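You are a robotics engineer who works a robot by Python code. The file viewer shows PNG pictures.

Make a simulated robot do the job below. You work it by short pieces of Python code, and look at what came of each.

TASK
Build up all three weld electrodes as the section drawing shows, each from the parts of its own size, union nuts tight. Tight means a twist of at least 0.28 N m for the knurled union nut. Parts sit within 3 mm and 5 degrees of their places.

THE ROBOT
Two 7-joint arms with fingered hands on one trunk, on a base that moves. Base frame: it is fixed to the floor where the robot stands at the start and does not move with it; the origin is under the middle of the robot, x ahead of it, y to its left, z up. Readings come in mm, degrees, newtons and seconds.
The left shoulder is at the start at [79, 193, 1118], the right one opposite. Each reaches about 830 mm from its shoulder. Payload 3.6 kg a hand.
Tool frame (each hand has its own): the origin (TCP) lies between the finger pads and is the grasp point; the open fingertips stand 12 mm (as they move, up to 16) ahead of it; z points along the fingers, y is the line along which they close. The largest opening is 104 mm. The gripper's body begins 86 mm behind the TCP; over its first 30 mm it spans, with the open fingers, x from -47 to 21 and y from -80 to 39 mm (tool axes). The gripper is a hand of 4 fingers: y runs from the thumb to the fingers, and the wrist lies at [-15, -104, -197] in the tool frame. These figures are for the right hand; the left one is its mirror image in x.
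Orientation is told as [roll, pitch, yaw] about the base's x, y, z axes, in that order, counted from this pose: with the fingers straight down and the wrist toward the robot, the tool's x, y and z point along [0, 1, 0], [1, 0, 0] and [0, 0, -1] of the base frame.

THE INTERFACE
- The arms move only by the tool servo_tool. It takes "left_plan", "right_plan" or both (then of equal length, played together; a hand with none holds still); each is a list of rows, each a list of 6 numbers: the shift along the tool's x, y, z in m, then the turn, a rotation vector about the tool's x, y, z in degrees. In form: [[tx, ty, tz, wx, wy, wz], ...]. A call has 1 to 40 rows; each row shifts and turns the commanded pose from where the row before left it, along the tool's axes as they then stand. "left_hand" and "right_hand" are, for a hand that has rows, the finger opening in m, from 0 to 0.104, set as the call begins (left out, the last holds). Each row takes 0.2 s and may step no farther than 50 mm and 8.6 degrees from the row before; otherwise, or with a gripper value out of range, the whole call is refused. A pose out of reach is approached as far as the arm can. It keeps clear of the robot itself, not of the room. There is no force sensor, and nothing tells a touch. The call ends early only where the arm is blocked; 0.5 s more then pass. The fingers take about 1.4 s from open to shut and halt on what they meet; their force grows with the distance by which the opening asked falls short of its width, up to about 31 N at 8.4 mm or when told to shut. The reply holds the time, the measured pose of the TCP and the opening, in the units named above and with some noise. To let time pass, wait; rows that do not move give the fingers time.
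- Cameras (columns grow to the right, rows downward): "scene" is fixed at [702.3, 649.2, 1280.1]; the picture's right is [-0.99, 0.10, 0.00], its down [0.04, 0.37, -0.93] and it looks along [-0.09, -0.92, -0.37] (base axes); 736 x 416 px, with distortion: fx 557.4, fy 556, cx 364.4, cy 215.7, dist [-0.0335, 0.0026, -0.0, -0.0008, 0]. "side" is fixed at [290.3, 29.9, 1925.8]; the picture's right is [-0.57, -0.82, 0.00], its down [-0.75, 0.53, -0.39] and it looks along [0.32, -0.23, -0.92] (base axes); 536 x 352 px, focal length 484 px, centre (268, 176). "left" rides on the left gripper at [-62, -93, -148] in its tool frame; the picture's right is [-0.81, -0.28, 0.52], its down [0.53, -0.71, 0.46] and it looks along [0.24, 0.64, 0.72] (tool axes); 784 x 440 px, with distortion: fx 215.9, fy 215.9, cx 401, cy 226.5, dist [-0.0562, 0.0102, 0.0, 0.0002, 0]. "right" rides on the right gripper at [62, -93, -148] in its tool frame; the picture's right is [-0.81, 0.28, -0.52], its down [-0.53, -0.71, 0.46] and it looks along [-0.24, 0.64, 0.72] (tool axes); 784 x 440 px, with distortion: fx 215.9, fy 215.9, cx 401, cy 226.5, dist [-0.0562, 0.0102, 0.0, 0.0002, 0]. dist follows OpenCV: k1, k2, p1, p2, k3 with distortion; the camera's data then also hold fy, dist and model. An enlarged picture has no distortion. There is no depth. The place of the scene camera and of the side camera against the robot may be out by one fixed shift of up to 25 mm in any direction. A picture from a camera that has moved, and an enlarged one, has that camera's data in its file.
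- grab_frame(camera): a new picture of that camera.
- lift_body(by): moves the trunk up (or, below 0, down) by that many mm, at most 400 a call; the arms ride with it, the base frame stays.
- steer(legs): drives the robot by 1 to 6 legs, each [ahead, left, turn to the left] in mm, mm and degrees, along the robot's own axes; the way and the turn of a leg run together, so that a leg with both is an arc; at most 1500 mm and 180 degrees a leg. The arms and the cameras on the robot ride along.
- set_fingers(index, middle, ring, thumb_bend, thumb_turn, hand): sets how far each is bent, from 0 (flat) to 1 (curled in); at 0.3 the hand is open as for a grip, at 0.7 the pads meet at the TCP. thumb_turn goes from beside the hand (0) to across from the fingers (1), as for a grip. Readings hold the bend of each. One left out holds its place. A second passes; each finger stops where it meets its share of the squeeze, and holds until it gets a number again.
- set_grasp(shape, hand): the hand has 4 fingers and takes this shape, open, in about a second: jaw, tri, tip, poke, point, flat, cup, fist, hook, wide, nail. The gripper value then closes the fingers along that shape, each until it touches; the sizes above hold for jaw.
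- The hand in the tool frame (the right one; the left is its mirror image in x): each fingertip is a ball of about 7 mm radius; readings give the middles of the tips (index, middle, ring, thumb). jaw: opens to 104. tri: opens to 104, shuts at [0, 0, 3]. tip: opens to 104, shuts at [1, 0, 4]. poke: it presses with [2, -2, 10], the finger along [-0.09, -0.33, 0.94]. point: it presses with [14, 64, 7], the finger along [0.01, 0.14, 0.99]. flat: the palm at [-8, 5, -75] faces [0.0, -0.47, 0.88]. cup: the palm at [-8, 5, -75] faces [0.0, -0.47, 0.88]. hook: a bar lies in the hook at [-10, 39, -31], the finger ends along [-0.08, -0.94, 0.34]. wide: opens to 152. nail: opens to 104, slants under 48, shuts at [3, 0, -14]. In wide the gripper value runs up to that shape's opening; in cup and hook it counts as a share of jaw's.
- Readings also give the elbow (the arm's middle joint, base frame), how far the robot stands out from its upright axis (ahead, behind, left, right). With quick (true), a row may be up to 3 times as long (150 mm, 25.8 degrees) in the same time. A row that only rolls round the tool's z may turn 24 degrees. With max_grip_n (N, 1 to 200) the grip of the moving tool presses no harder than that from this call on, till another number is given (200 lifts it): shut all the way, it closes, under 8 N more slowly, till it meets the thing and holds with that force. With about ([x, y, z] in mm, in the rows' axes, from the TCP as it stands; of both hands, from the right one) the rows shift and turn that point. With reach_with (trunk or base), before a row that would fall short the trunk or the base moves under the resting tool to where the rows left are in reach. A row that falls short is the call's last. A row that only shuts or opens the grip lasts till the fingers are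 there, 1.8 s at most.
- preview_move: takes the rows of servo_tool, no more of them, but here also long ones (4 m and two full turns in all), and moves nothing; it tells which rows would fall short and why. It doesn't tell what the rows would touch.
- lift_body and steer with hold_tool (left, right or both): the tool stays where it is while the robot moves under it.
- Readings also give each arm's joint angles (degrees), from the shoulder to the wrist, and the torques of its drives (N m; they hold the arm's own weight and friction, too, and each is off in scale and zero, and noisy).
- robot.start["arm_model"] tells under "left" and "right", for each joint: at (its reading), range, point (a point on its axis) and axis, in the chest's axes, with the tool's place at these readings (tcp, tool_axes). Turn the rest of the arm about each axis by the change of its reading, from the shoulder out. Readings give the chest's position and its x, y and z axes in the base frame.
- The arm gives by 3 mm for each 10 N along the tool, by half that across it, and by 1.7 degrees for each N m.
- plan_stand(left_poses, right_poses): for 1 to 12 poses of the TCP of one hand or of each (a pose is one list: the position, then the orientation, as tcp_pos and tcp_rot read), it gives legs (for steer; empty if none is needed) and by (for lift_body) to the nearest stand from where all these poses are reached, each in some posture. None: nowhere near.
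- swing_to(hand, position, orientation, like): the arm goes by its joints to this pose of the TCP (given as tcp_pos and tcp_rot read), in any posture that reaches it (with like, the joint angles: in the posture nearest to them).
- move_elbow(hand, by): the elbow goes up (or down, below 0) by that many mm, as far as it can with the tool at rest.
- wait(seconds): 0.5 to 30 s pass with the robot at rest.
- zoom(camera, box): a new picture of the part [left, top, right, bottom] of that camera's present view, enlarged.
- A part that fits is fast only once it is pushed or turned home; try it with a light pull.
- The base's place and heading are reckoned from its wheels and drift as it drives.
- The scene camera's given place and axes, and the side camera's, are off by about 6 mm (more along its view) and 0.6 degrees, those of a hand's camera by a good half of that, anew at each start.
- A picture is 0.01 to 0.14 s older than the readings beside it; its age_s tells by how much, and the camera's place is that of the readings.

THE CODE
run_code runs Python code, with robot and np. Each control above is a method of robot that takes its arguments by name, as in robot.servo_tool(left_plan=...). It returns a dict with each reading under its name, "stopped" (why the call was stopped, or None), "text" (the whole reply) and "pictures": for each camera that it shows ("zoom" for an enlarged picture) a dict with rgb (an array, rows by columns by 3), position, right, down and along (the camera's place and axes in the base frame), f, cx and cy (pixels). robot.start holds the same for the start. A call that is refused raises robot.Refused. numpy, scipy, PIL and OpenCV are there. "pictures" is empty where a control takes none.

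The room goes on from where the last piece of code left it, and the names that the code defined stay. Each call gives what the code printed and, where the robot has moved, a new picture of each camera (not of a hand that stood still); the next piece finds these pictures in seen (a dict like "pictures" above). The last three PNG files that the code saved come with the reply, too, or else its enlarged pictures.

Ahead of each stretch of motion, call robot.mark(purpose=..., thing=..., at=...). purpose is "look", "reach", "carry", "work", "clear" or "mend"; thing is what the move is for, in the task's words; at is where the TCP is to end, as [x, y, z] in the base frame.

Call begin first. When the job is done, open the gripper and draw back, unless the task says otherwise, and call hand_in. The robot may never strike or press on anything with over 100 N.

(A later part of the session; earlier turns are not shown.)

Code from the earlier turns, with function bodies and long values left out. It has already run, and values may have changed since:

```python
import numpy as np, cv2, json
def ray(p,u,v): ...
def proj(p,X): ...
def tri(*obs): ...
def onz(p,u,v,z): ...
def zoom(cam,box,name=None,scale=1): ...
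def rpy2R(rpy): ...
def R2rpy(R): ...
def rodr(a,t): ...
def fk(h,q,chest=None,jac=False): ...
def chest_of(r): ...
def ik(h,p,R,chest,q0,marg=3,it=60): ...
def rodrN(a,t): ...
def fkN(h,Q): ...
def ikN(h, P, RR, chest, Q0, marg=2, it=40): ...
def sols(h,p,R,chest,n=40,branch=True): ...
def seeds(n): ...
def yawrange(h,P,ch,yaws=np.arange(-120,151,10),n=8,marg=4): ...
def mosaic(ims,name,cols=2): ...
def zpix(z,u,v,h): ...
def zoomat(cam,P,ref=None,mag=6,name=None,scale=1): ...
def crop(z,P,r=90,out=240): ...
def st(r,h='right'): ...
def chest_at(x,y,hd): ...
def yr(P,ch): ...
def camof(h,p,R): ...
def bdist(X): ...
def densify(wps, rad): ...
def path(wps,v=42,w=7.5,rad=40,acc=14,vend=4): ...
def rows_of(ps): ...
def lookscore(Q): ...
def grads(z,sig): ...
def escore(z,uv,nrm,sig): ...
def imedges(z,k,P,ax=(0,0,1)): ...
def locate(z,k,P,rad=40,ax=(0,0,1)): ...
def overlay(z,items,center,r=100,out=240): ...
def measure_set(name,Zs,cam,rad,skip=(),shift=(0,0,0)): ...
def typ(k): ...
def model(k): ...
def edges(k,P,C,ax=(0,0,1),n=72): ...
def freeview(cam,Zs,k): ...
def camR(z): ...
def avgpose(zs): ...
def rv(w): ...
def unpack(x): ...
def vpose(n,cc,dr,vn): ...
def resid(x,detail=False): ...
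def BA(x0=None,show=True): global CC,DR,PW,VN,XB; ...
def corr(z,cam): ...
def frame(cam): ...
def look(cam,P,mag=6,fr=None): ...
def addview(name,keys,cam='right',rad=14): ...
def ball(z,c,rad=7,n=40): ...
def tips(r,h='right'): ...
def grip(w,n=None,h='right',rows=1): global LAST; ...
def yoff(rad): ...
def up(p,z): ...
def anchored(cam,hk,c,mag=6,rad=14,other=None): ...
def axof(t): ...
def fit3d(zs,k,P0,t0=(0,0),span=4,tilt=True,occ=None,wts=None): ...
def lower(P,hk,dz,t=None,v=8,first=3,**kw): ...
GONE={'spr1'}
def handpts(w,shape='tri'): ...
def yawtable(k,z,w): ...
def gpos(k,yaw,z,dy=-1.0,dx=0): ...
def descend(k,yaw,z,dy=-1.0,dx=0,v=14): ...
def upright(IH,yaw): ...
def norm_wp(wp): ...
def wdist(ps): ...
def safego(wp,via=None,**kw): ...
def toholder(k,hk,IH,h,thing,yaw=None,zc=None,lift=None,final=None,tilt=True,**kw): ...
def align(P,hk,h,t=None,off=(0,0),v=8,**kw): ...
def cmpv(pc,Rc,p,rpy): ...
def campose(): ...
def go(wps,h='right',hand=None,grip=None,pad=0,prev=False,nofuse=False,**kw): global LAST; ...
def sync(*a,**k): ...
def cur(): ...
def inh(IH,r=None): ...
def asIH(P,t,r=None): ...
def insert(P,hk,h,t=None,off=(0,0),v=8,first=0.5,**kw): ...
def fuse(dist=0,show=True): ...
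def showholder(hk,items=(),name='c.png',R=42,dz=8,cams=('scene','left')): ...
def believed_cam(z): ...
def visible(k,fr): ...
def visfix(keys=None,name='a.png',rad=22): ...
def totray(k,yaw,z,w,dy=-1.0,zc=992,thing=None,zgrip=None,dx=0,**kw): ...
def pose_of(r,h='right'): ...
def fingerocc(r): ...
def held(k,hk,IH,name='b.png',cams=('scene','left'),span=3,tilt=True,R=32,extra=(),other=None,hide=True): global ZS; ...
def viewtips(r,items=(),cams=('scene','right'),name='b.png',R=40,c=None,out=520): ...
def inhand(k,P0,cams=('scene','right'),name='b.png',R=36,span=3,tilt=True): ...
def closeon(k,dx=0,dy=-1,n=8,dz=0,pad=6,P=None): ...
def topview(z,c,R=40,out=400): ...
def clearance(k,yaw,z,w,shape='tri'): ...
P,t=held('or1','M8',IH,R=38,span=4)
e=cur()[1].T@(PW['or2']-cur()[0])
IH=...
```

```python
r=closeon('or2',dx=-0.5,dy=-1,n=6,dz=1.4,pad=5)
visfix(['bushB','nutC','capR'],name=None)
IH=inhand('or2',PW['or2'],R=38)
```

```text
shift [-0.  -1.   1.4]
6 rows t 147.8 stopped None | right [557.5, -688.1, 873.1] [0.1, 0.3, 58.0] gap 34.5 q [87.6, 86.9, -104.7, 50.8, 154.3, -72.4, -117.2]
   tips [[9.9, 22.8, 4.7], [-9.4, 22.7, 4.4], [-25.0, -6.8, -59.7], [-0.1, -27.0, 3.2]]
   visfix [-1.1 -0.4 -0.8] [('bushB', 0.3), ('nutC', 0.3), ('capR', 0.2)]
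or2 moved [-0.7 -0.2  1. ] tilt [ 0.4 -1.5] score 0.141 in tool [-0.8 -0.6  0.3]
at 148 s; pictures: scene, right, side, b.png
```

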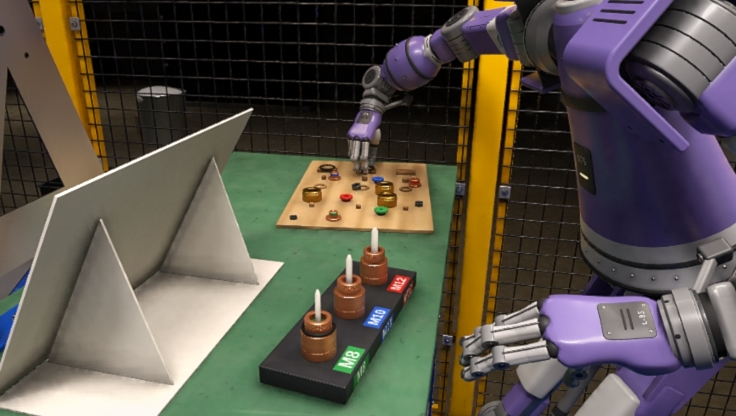

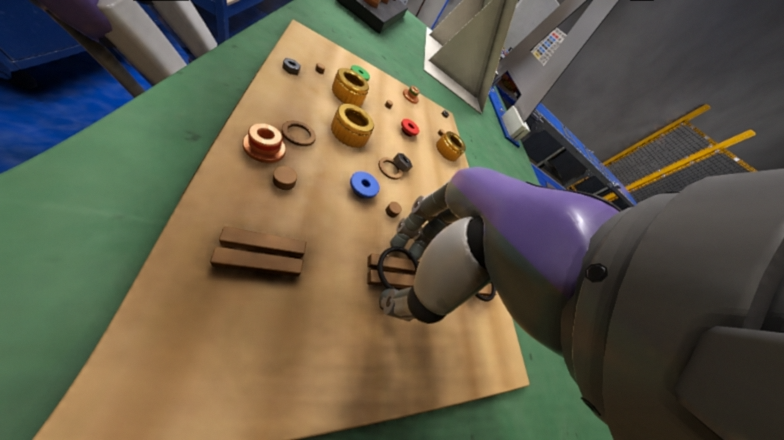

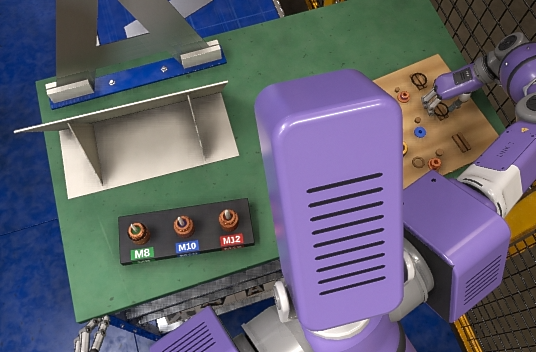

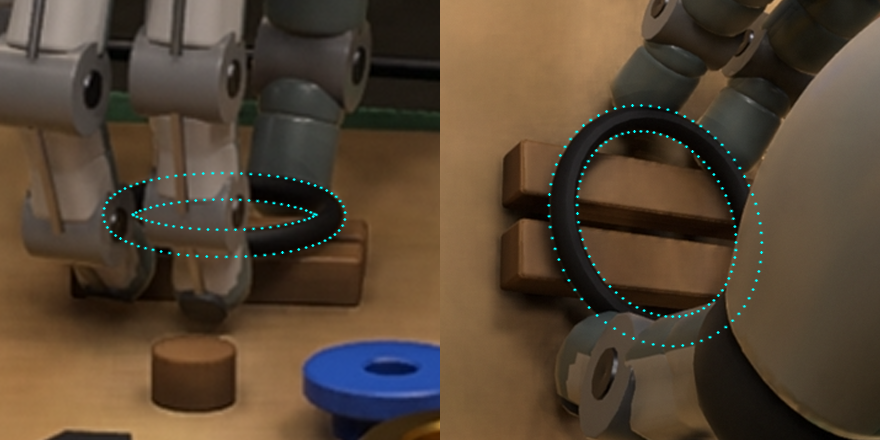

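```python
r=toholder('or2','M10',IH,7,'sealing ring',final=-10,zc=994,lift=925,tilt=False)
P,t=held('or2','M10',IH,R=38,span=4)
```

```text
23 rows t 152.8 stopped None | right [655.1, 7.6, 939.2] [0.0, 0.2, 10.0] gap 0.0 q [93.1, 11.1, -92.0, 115.9, 34.0, -95.1, 91.9]
   read-cmd [-0.7  1.4  2.9] cam-cmd [ 0.1 -0.1  2.8] rot [-0.03, 0.17, 0.04]
or2 rel holder [0.86, 1.98, 6.17] tilt [-4.8 -0.6] score 0.043 in tool [0.4 0.7 3.8] [([0.8, 0.1], 0.11), ([-1.2, -4.3], 0.15)]
at 153 s; pictures: scene, right, side, b.png
```

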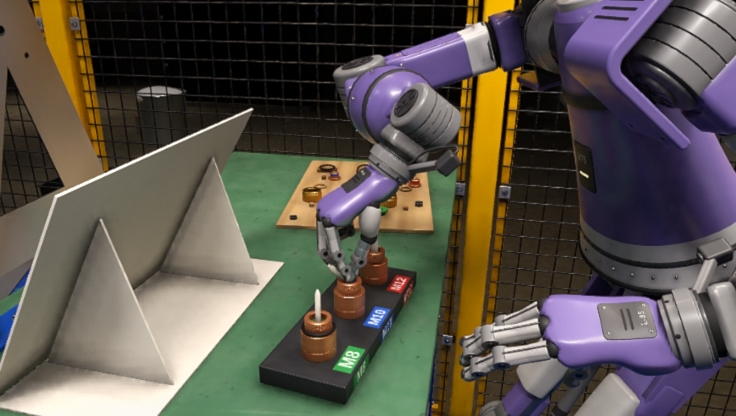

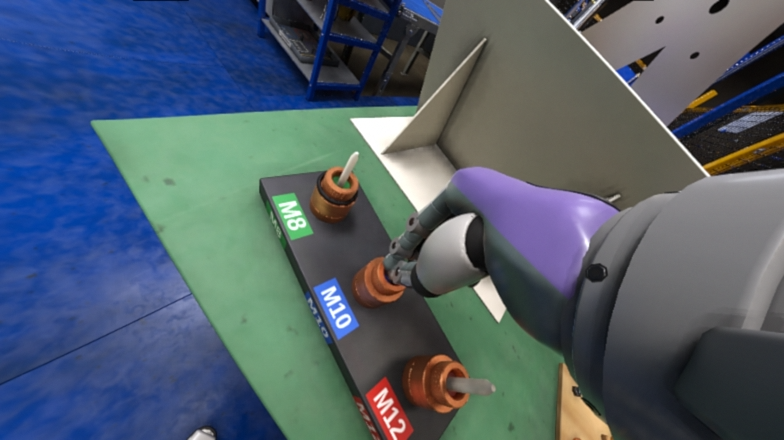

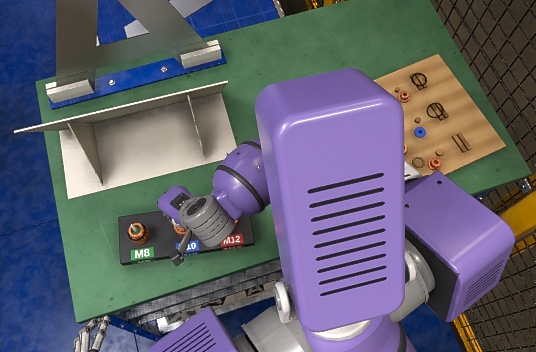

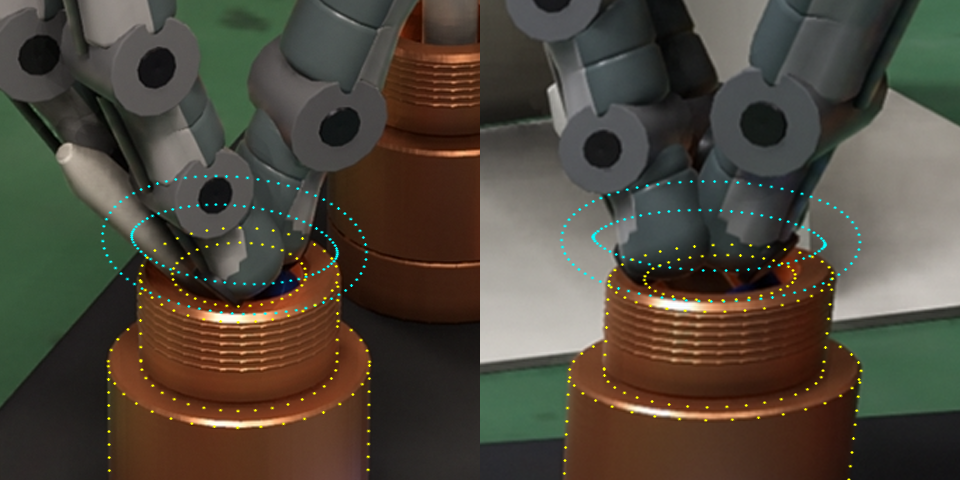

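```python
print(r['right_fingertips'],r['right_joint torques'])
c=PW['M10']+[8,0,5]
ims=[]
for cam,mg in (('scene',6),('left',6),('right',4),('side',6)):
    z=look(cam,c,mg);ppm=z['f']/((c-z['position'])@z['along']);ims.append(overlay(z,[],proj(z,c),42*ppm,560))
mosaic(ims,'a.png',2)
c=PW['or2'];ims=[]
for cam in ('scene','side'):
    z=look(cam,c,6);ppm=z['f']/((c-z['position'])@z['along']);ims.append(overlay(z,[(imedges(z,'or2',c)[0][::2],(0,255,255))],proj(z,c),45*ppm,480))
mosaic(ims,'b.png',2)
```

```text
[[9.0, 1.4, 3.2], [-9.5, 1.2, 2.7], [-25.6, -5.1, -67.1], [1.2, -4.1, 1.4]] [11.53, -1.22, 5.61, 1.77, -0.33, 0.02, -0.02]
at 153 s; pictures: a.png, b.png
```

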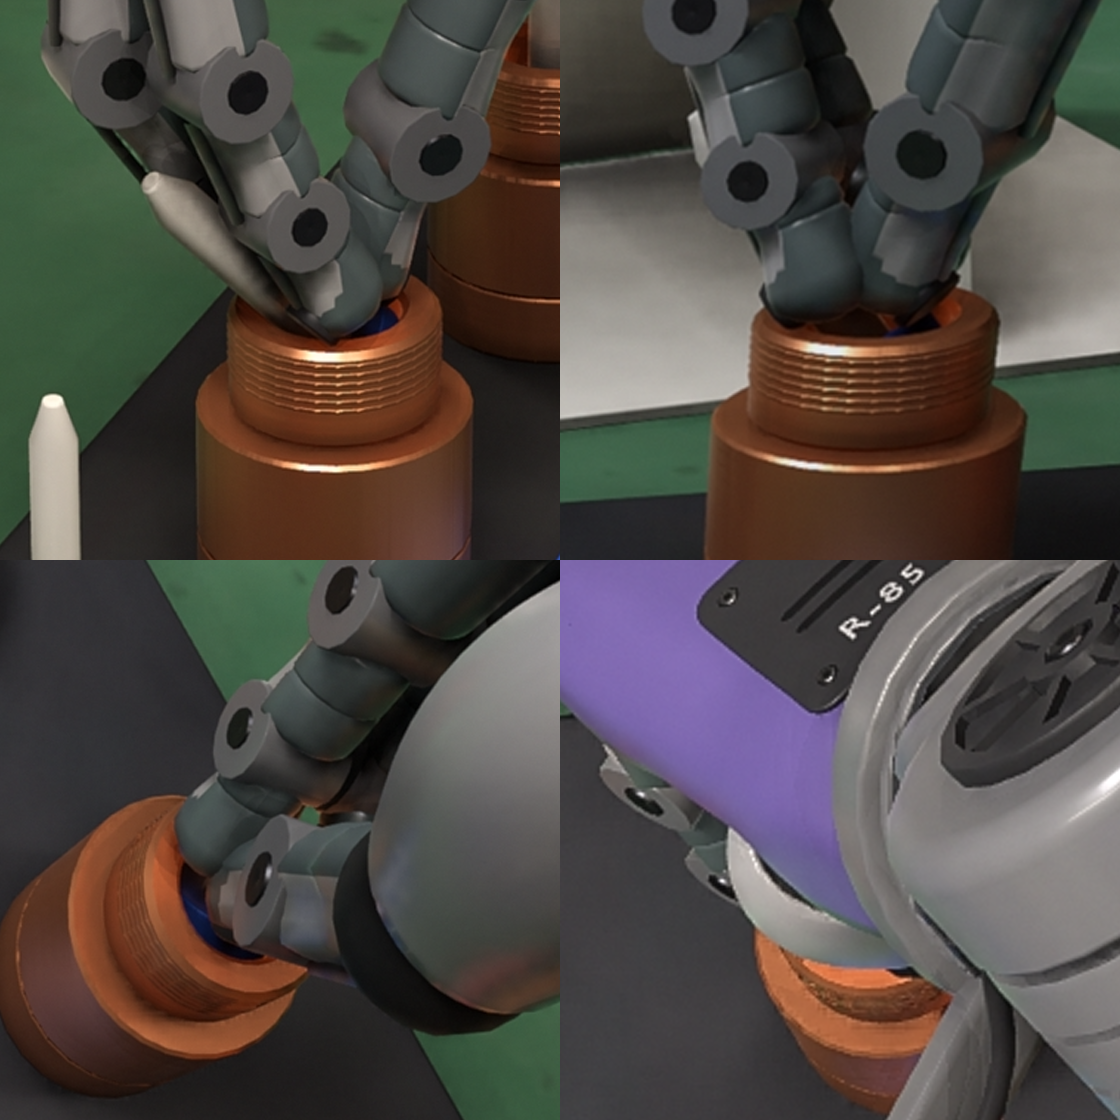

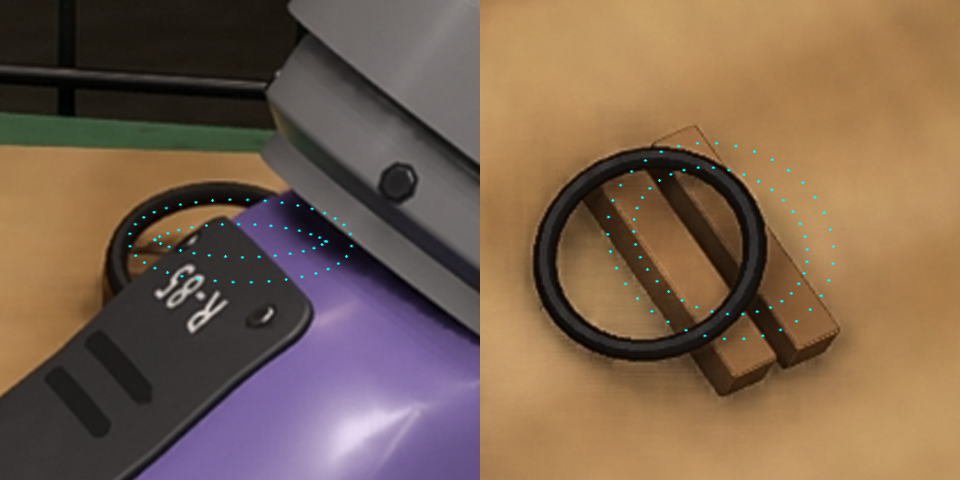

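```python
GONE.discard('or2')
p,R=cur()
robot.mark(purpose='mend',thing='blue guide pin',at=up(p,985).round().tolist())
r=go([(p+[-1,0,20],R),(up(p,985)+[-1,0,0],R)],v=8,acc=3,vend=1.5,rad=3)
c=PW['M10']+[5,0,10];ims=[]
for cam,mg in (('scene',6),('left',6),('right',4)):
    z=look(cam,c,mg);ppm=z['f']/((c-z['position'])@z['along']);ims.append(overlay(z,[],proj(z,c),42*ppm,520))
mosaic(ims,'a.png',3)
```

```text
8 rows t 154.6 stopped None | right [653.6, 8.2, 983.1] [0.0, 0.3, 10.1] gap 0.0 q [96.9, 10.4, -87.5, 118.2, 39.8, -99.3, 91.3]
   read-cmd [-0.9  1.4 -1.9] cam-cmd [-1.4  0.2 -1.4] rot [-0.02, 0.1, 0.09]
at 155 s; pictures: scene, right, side, a.png
```

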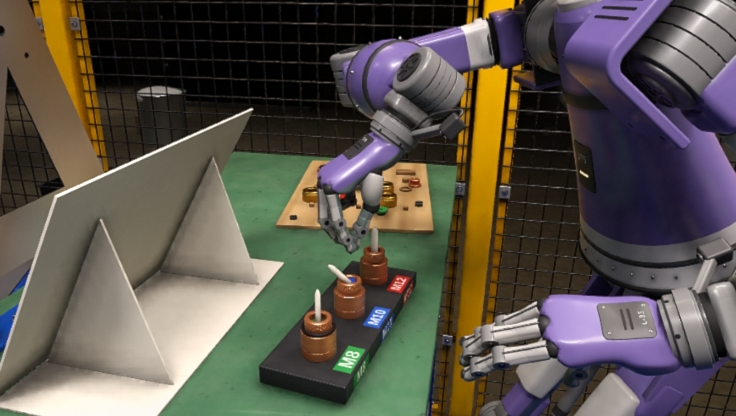

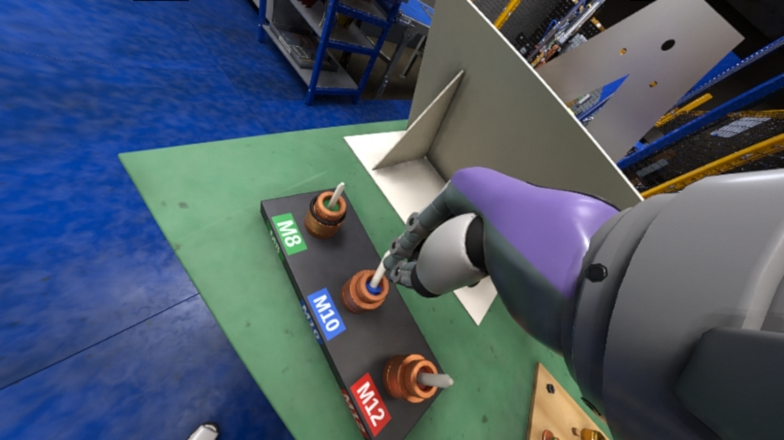

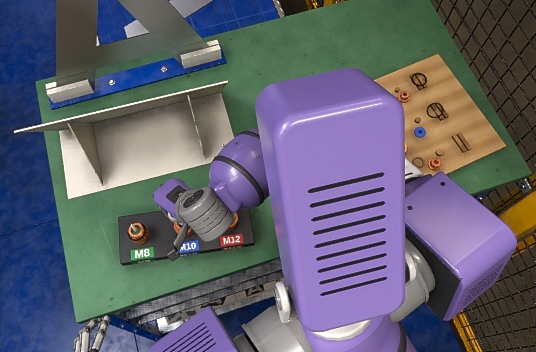

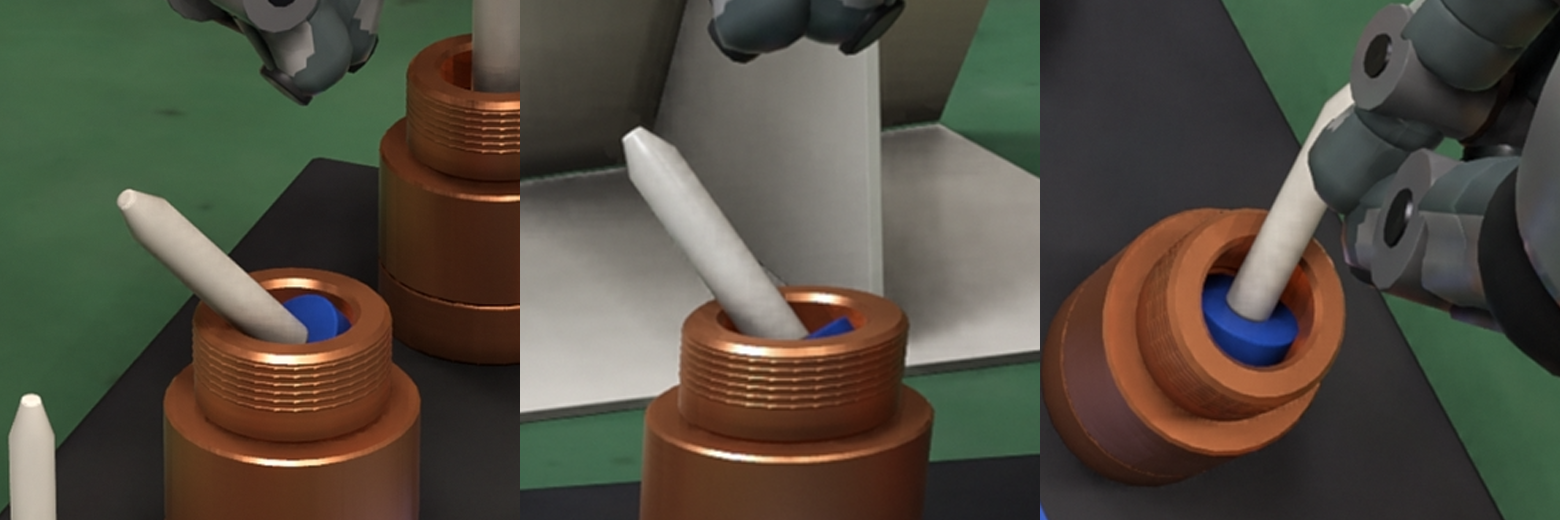

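```python
H=PW['M10'];c=H+[5,0,10];zs=[anchored(cam,'M10',c) for cam in('scene','left')]
def pix(z,c,R,out,u,v):
    ppm=z['f']/((c-z['position'])@z['along']);return proj(z,c)+(np.array([u,v])-out/2)*2*R*ppm/out
z0=[look(cam,c,6) for cam in('scene','left')]
tip=tri((zs[0],*pix(z0[0],c,42,520,126,200)),(zs[1],*pix(z0[1],c,42,520,634-520,131)));print(tip,tip[0]-H)
d=tip[0]-(H+[-3,-1,-9]);d/=np.linalg.norm(d);t0=np.degrees(np.arctan(d[:2]/d[2]));P0=tip[0]-d*50
ims=[overlay(z,[(imedges(z,'pinB',P0,d)[0],(0,255,255))],proj(z,c),42*z['f']/((c-z['position'])@z['along']),480) for z in zs];mosaic(ims,'a.png')
print(P0-H,'lean',np.degrees(np.arccos(d[2])),'az',np.degrees(np.arctan2(d[1],d[0])))
```

```text
(array([682.3,  16.3, 956.8]), [0.5, 0.5]) [27.  11.  27.8]
[-3.6 -1.3 -9.8] lean 41.275135025954334 az 21.754109980195977
at 155 s; pictures: a.png
```

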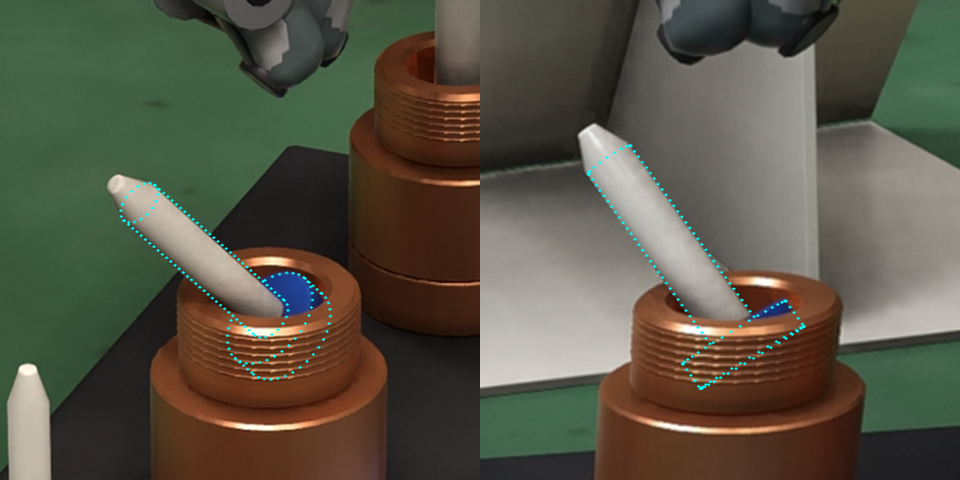

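```python
R=rpy2R([0,0,22]);g=H+R@[0,-0.5,0];p=cur()[0]
robot.mark(purpose='mend',thing='blue guide pin',at=up(g,950).round().tolist())
r=go([(up(g,981),R),(up(g,950),R)],hand=78,v=12,w=2.4,acc=8,vend=2,rad=1)
c=H+[10,4,18];ims=[]
for cam,mg in (('scene',5),('left',5),('right',3.5)):
    z=look(cam,c,mg);ppm=z['f']/((c-z['position'])@z['along']);ims.append(overlay(z,[],proj(z,c),50*ppm,520))
mosaic(ims,'a.png',3);print(r['right_fingertips'])
```

```text
9 rows t 156.9 stopped None | right [654.5, 3.9, 949.3] [0.3, -0.1, 22.0] gap 78.3 q [95.1, 15.5, -91.5, 119.0, 36.2, -86.7, 81.8]
   read-cmd [-0.3 -1.2 -0.7] cam-cmd [ 0.  -0.6 -0.1] rot [0.33, -0.02, -0.06]
[[8.9, 46.3, 4.0], [-8.7, 46.0, 4.1], [-25.3, -7.5, -55.4], [-0.4, -46.7, 3.0]]
at 157 s; pictures: scene, right, side, a.png
```

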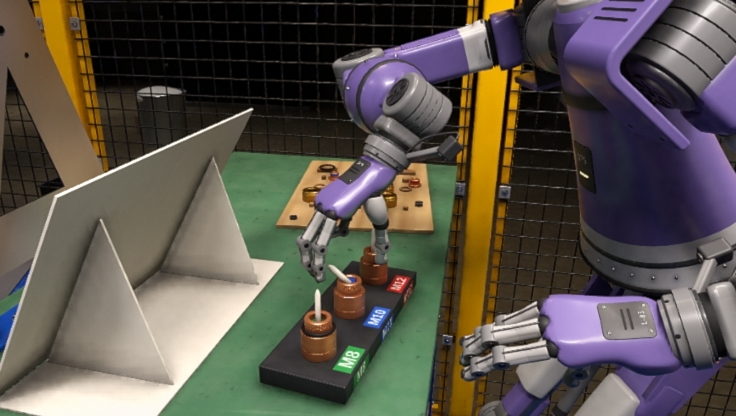

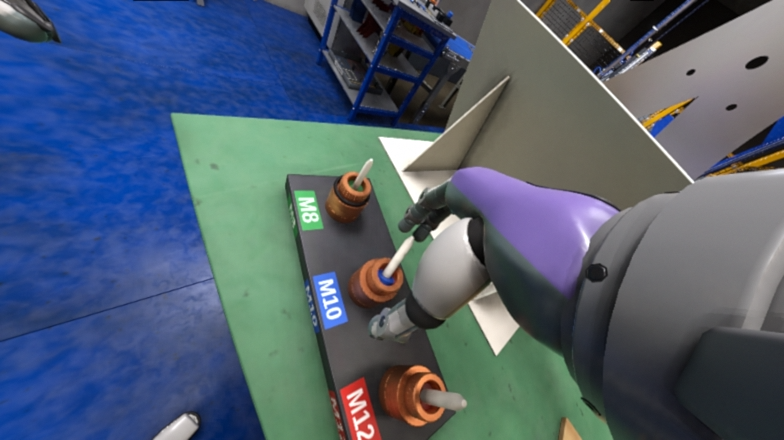

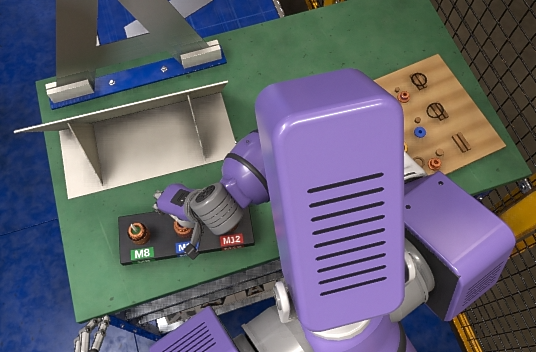

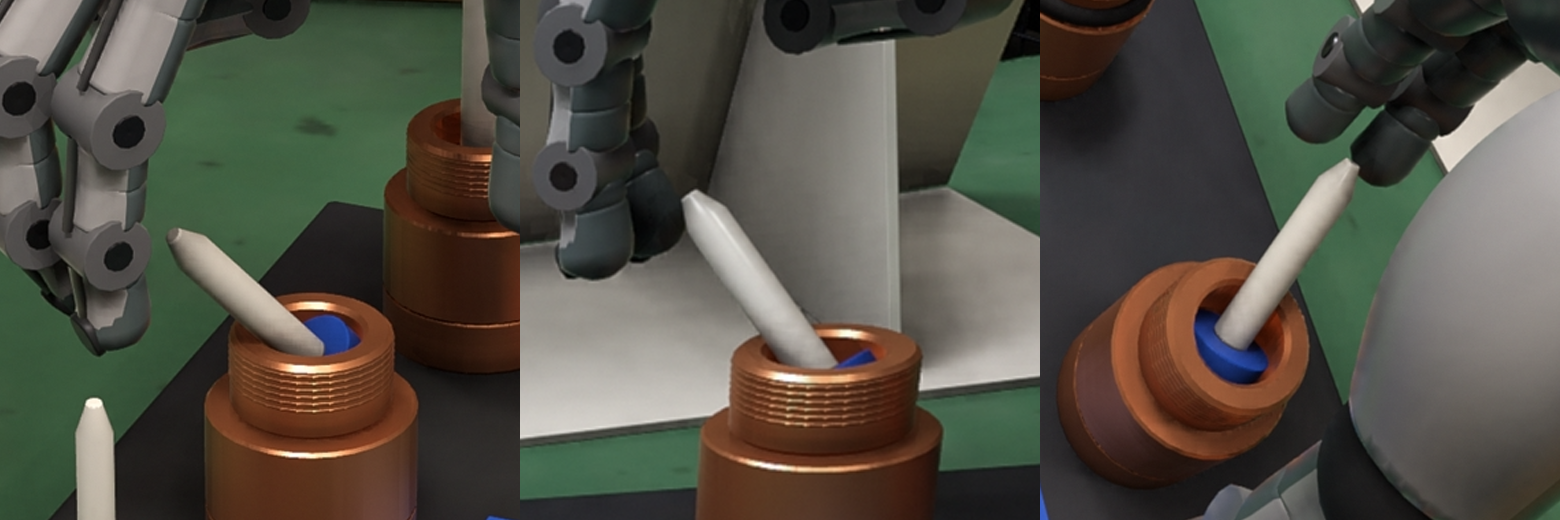

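```python
p,R=cur();yv=R[:,1]
robot.mark(purpose='mend',thing='blue guide pin',at=(p-35*yv+[0,0,9]).round().tolist())
r=go([(p-13*yv+[0,0,0.5],R),(p-23*yv+[0,0,6.5],R),(p-31*yv+[0,0,9],R),(p-35*yv+[0,0,9.5],R)],v=4,acc=3,vend=1.5,rad=3)
c=H+[5,2,18];ims=[]
for cam,mg in (('scene',5),('left',5),('right',3.5)):
    z=look(cam,c,mg);ppm=z['f']/((c-z['position'])@z['along']);ims.append(overlay(z,[(imedges(z,'pinB',H-[0,0,14])[0][::2],(0,255,255))],proj(z,c),45*ppm,520))
mosaic(ims,'a.png',3)
```

```text
10 rows t 159.4 stopped None | right [623.4, -7.5, 958.9] [0.4, -0.1, 22.0] gap 78.3 q [94.6, 16.8, -91.1, 126.6, 35.8, -92.1, 85.2]
   read-cmd [ 1.1  0.9 -0.4] cam-cmd [-0.4 -0.7 -0.9] rot [0.26, 0.05, -0.02]
at 159 s; pictures: scene, right, side, a.png
```

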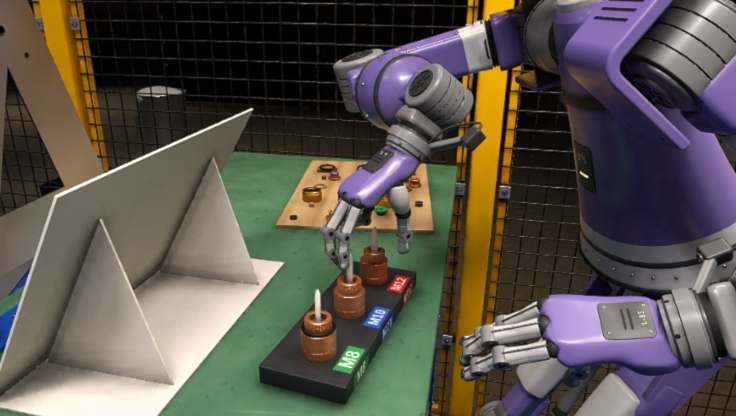

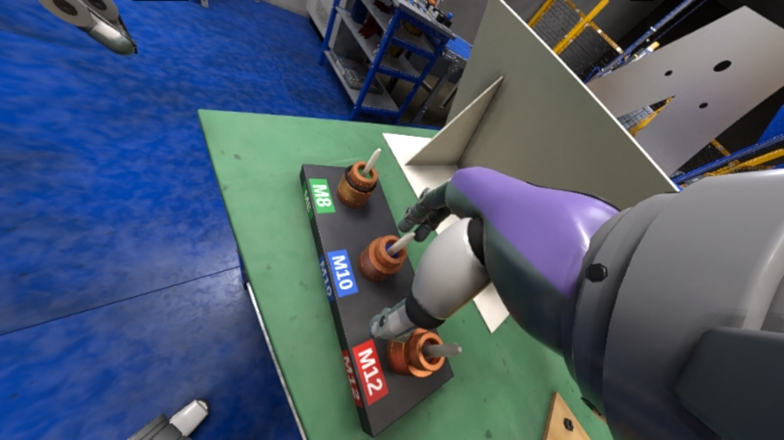

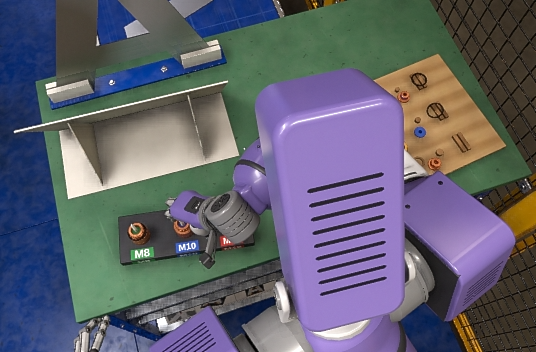

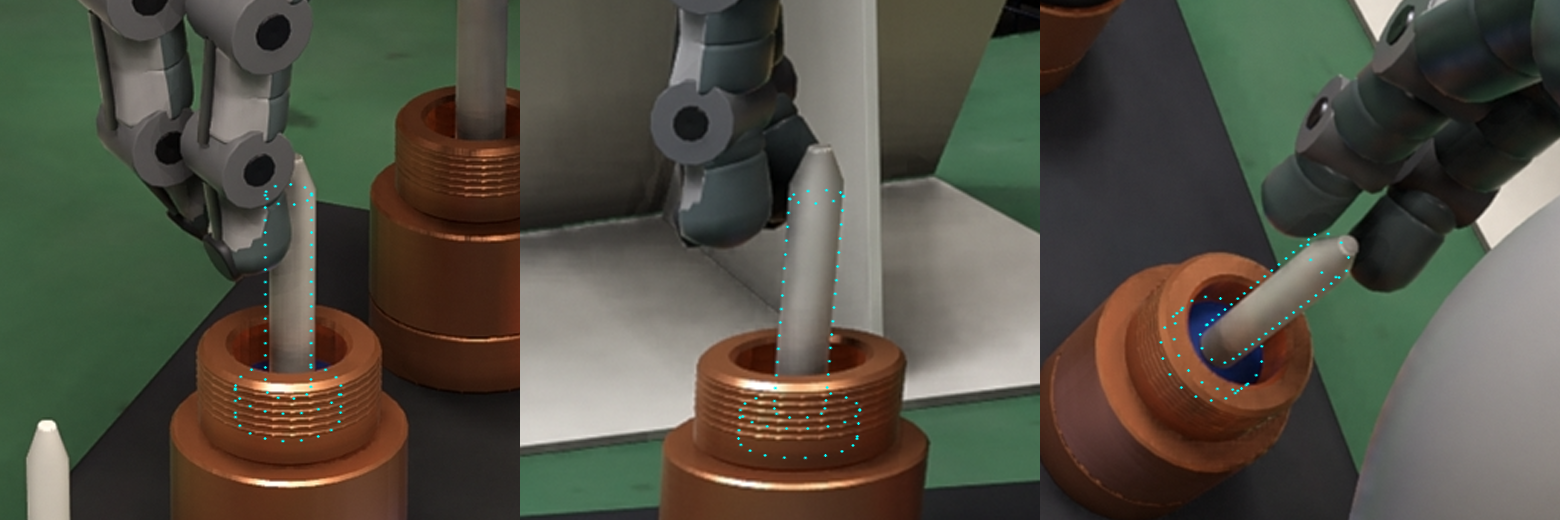

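```python
OR2=PW['or2'].copy();c=OR2+[6,10,0]
zS=look('side',c,6)
res=[]
for t0 in ((4,25),(0,15),(8,30)):
    P,t,s=fit3d([zS],'or2',c,t0=t0,span=3);o,d=ray(zS,*proj(zS,P));print(P,t,s,onz(zS,*proj(zS,P),871.0));res.append((s,P,t))
s,P,t=max(res,key=lambda a:a[0])
mosaic([overlay(zS,[(imedges(zS,'or2',P,axof(t))[0],(0,255,255))],proj(zS,c),110,480),topview(zS,up(OR2,869),45,480)],'a.png')
```

```text
[ 563.5 -676.9  872. ] [ 4.9 27. ] 0.2979756002712974 [ 563.8 -677.6  871. ]
[ 564.2 -678.8  869.2] [ 2.6 26.9] 0.2958988673437175 [ 563.7 -677.6  871. ]
[ 563.3 -676.3  873. ] [ 5.1 26.9] 0.29804358387552443 [ 563.8 -677.6  871. ]
at 159 s; pictures: a.png
```

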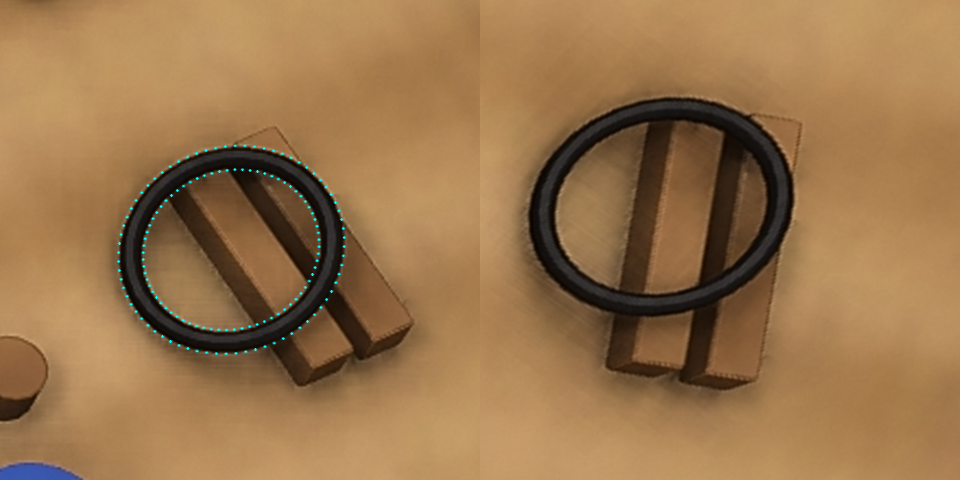

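```python
RP=np.array([563.8,-677.6,871.]);RT=(4.5,27)
YO=-88;R=rpy2R([0,0,YO]);TH=np.array([-0.5,-35,2.6])
u=(OR2-RP)*[1,1,0];u/=np.linalg.norm(u);print(u)
th0=up(RP+u*2,900);g=th0-R@TH
robot.mark(purpose='mend',thing='sealing ring',at=up(g,882).round().tolist())
p0,R0_=cur()
wp=[(up(p0,995)+2*yv,R0_),([660,-300,990],-20),(up(g,945),YO),(g,YO)]
r=safego(wp,via=1,hand=54,rad=[12,130,25])
visfix(['or3','capB'],name=None)
zs=[look('scene',RP,6),believed_cam(zoomat('right',RP,frame('right'),4))]
P,t,s=fit3d(zs,'or2',RP,t0=RT,span=2,occ=fingerocc(r));print(P,t,s)
viewtips(r,[('or2',RP,axof(RT))],R=45,c=RP+[0,0,8])
```

```text
[-0.4 -0.9  0. ]
23 rows t 164.4 stopped None | right [566.0, -715.1, 901.0] [0.1, 0.2, -87.7] gap 53.8 q [83.9, 98.4, -91.1, 100.8, 48.0, -67.5, 109.0]
   read-cmd [ 1.3 -0.7 -1.6] cam-cmd [ 0.9 -1.  -1.8] rot [0.1, -0.08, 0.21]
   visfix [ 0.6 -0.6  0.5] [('or3', 0.2), ('capB', 0.1)]
[ 563.7 -677.2  871.6] [ 5.4 25.8] 0.23888856232503344
at 164 s; pictures: scene, right, side, b.png
```

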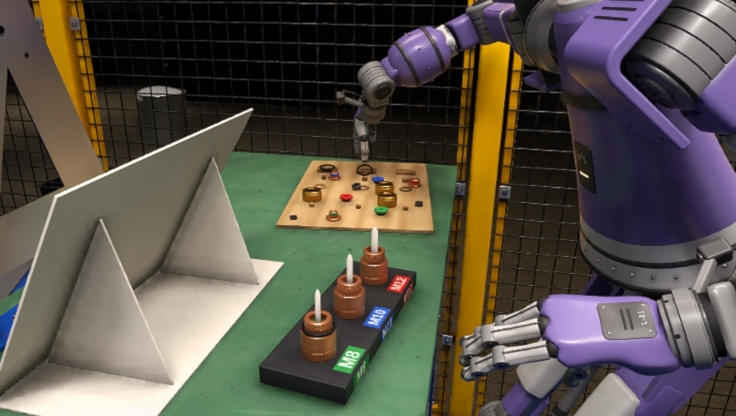

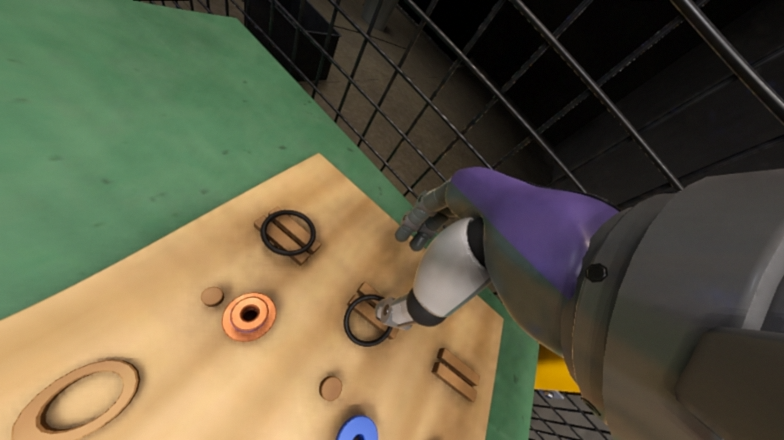

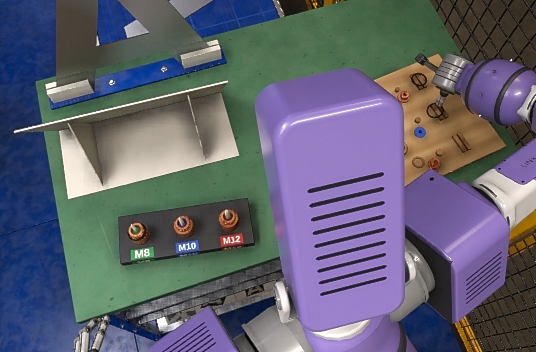

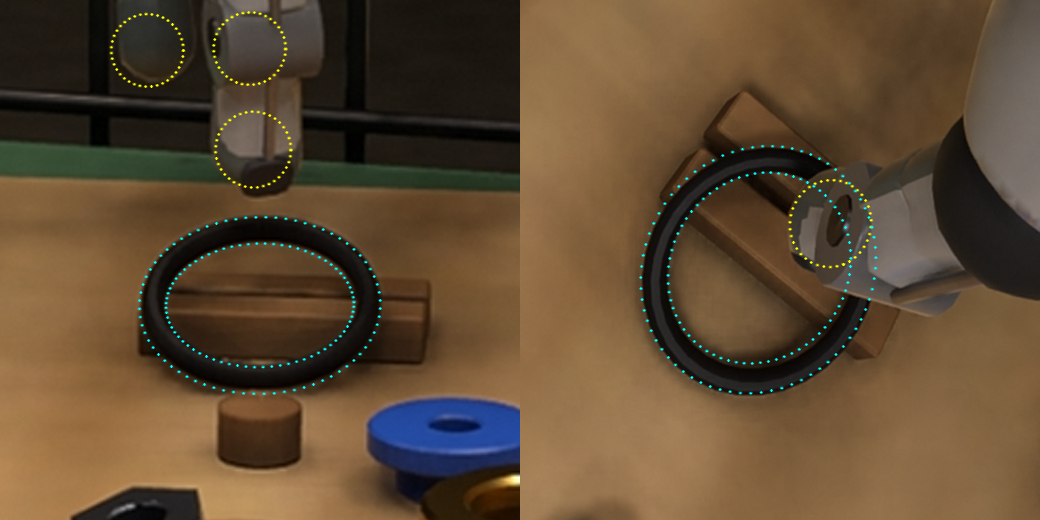

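```python
TH=np.array([-1.6,-35,2.6]);o=R@TH
wp=[(up(RP+u*3,881.5)-o,R),(up(RP+u*13,877)-o,R),(up(OR2+u*11.4,876.8)-o,R)]
r=go(wp,v=6,acc=4,vend=1.5,rad=3)
visfix(['or3','capB'],name=None)
zs=[look('scene',OR2,6),believed_cam(zoomat('right',OR2,frame('right'),4)),look('side',OR2,6)]
P,t,s=fit3d(zs[:2],'or2',OR2,span=5,occ=fingerocc(r));print(P-OR2,t,s)
viewtips(r,[('or2',P,axof(t))],R=45,c=OR2+[0,0,4])
```

```text
8 rows t 166.4 stopped None | right [555.4, -732.3, 880.5] [0.1, 0.2, -87.7] gap 53.8 q [81.4, 97.6, -93.1, 96.2, 47.6, -61.6, 109.3]
   read-cmd [-0.7  3.2  1.1] cam-cmd [0.7 1.1 0.6] rot [0.15, -0.05, 0.22]
   visfix [ 0.8 -0.2  0.4] [('or3', 0.3), ('capB', 0.1)]
[0.9 0.5 0.2] [-0.1 -0. ] 0.215486566727138
at 166 s; pictures: scene, right, side, b.png
```

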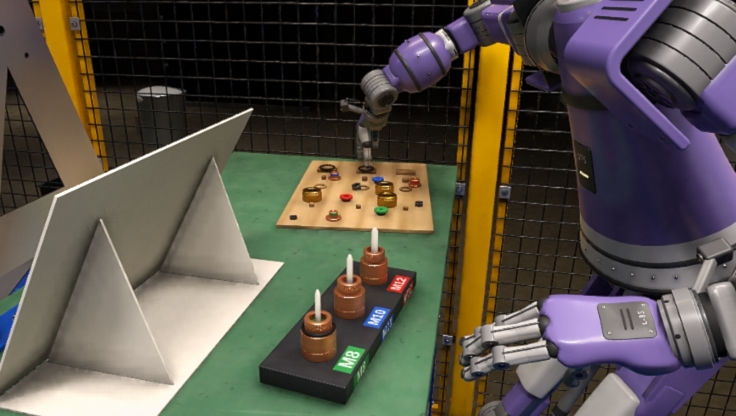

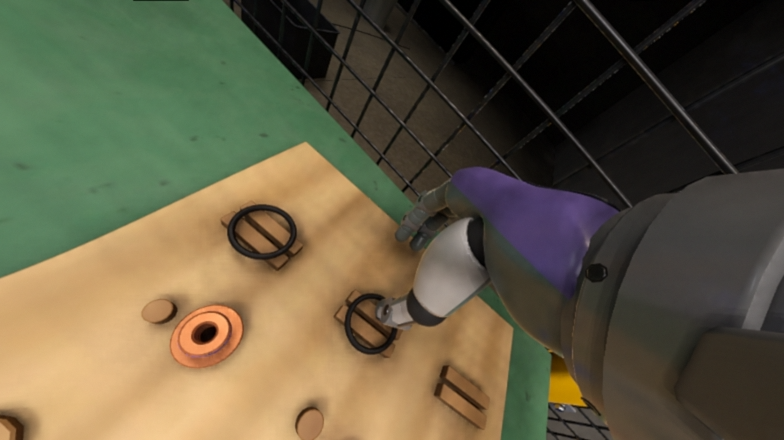

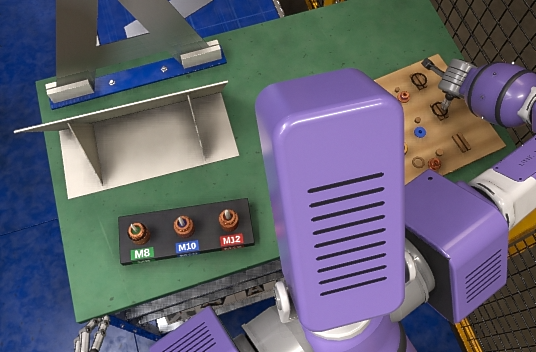

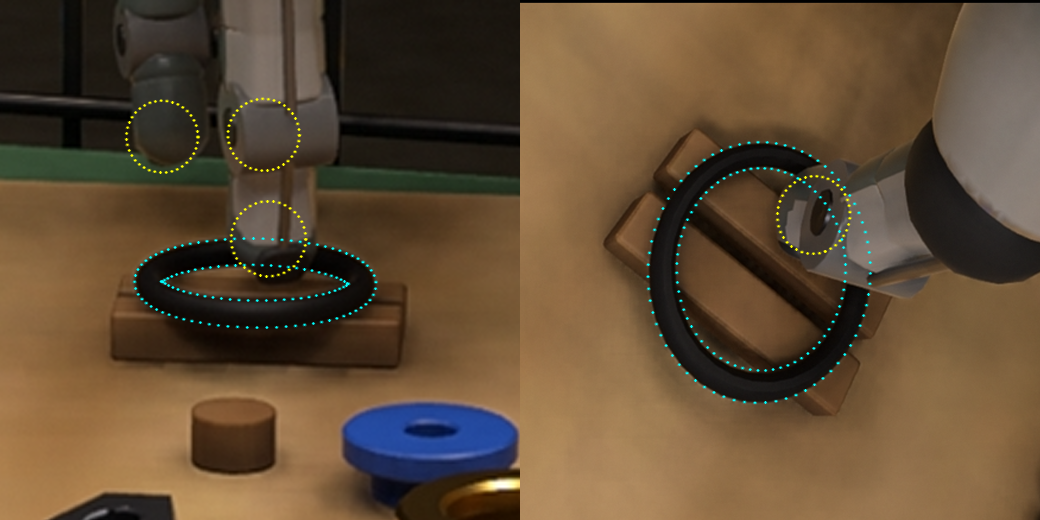

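```python
PW['or2']=up(P,871.4);g=gpos('or2',YO,874,dy=-1,dx=-0.8);p=cur()[0]
robot.mark(purpose='reach',thing='sealing ring',at=g.round().tolist())
r=go([(up(p-u*3,891),R),(up(g,891),R),(g,R)],v=12,acc=6,vend=2,rad=7,pad=1)
visfix(['or2','or3','capB'],name=None);e=cur()[1].T@(PW['or2']-cur()[0]);print('in tool',e,r['right_fingertips'])
viewtips(r,[('or2',PW['or2'])],R=45,c=OR2+[0,0,4])
```

```text
9 rows t 168.4 stopped None | right [559.3, -688.7, 872.4] [0.1, -0.5, -88.4] gap 53.8 q [79.9, 96.4, -92.6, 104.1, 43.9, -67.7, 117.7]
   read-cmd [-0.5  1.9 -1.6] cam-cmd [-0.7 -0.2 -0.6] rot [-0.48, -0.06, -0.4]
   visfix [ 0.6 -1.1  0.1] [('or2', 0.4), ('or3', 0.5), ('capB', 0.2)]
in tool [-1.1 -1.7  2.3] [[9.5, 34.1, 4.4], [-9.0, 33.2, 4.3], [-25.3, -7.5, -55.4], [0.0, -35.4, 3.5]]
at 168 s; pictures: scene, right, side, b.png
```

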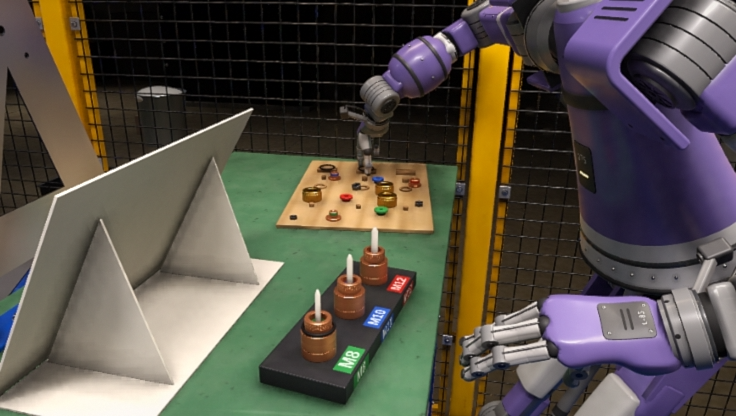

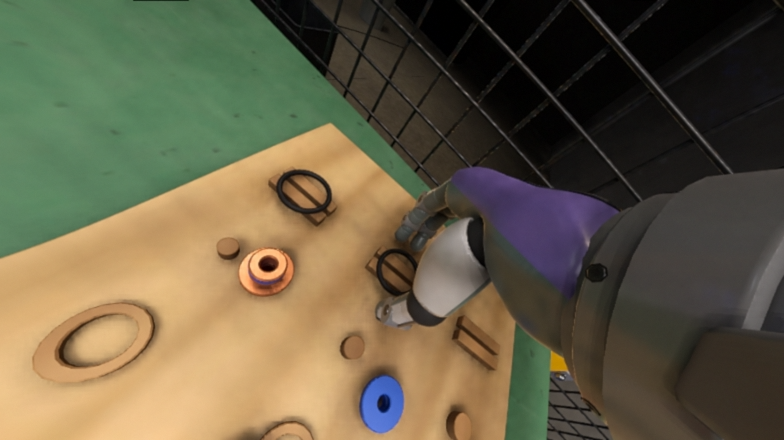

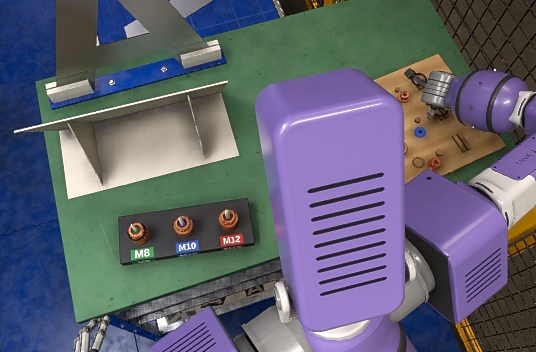

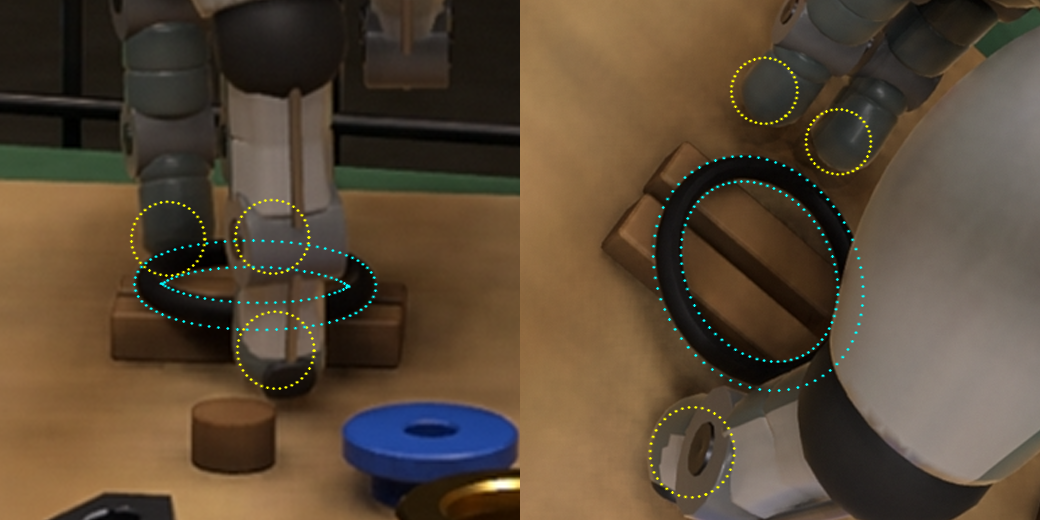

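```python
r=grip(0,6)
IH=inhand('or2',PW['or2'],R=38,name='a.png')
if r['right_finger_gap']>30:
    robot.mark(purpose='carry',thing='sealing ring',at=(PW['M10']-[0,0,8]).round().tolist())
    p,R=cur();r=go([(p+[0,0,14],R)],v=7,acc=4,vend=2);print(r['right_fingertips'])
    IH=inhand('or2',inh(IH)['P0'],R=38)
```

```text
t 169.7 stopped None | right [559.2, -688.9, 872.7] [0.1, -0.5, -88.4] gap 36.0 q [79.9, 96.5, -92.6, 104.2, 43.9, -67.7, 117.7]
   tips [[9.0, 23.8, 4.3], [-8.6, 25.1, 4.9], [-25.3, -7.4, -56.8], [0.2, -26.6, 2.9]] [0.57, 0.56, 0.96, 0.55, 1.0] None
or2 moved [-0.4 -1.1  0.9] tilt [-0.5 -1.7] score 0.156 in tool [-1.5 -0.6  1.4]
4 rows t 171.0 stopped None | right [559.1, -689.7, 887.8] [0.1, -0.5, -88.4] gap 35.4 q [80.5, 98.0, -91.0, 105.8, 44.9, -69.3, 116.1]
   read-cmd [-1.   1.7  0.1] cam-cmd [-0.1  0.4  1.1] rot [-0.34, -0.05, -0.19]
[[8.9, 22.5, 4.0], [-8.6, 25.1, 4.9], [-25.0, -5.8, -63.8], [0.2, -26.6, 2.9]]
or2 moved [-0.2 -0.5 -0.1] tilt [-1.  -1.3] score 0.205 in tool [-1.7 -0.1  1.5]
at 171 s; pictures: scene, right, side, a.png, b.png
```

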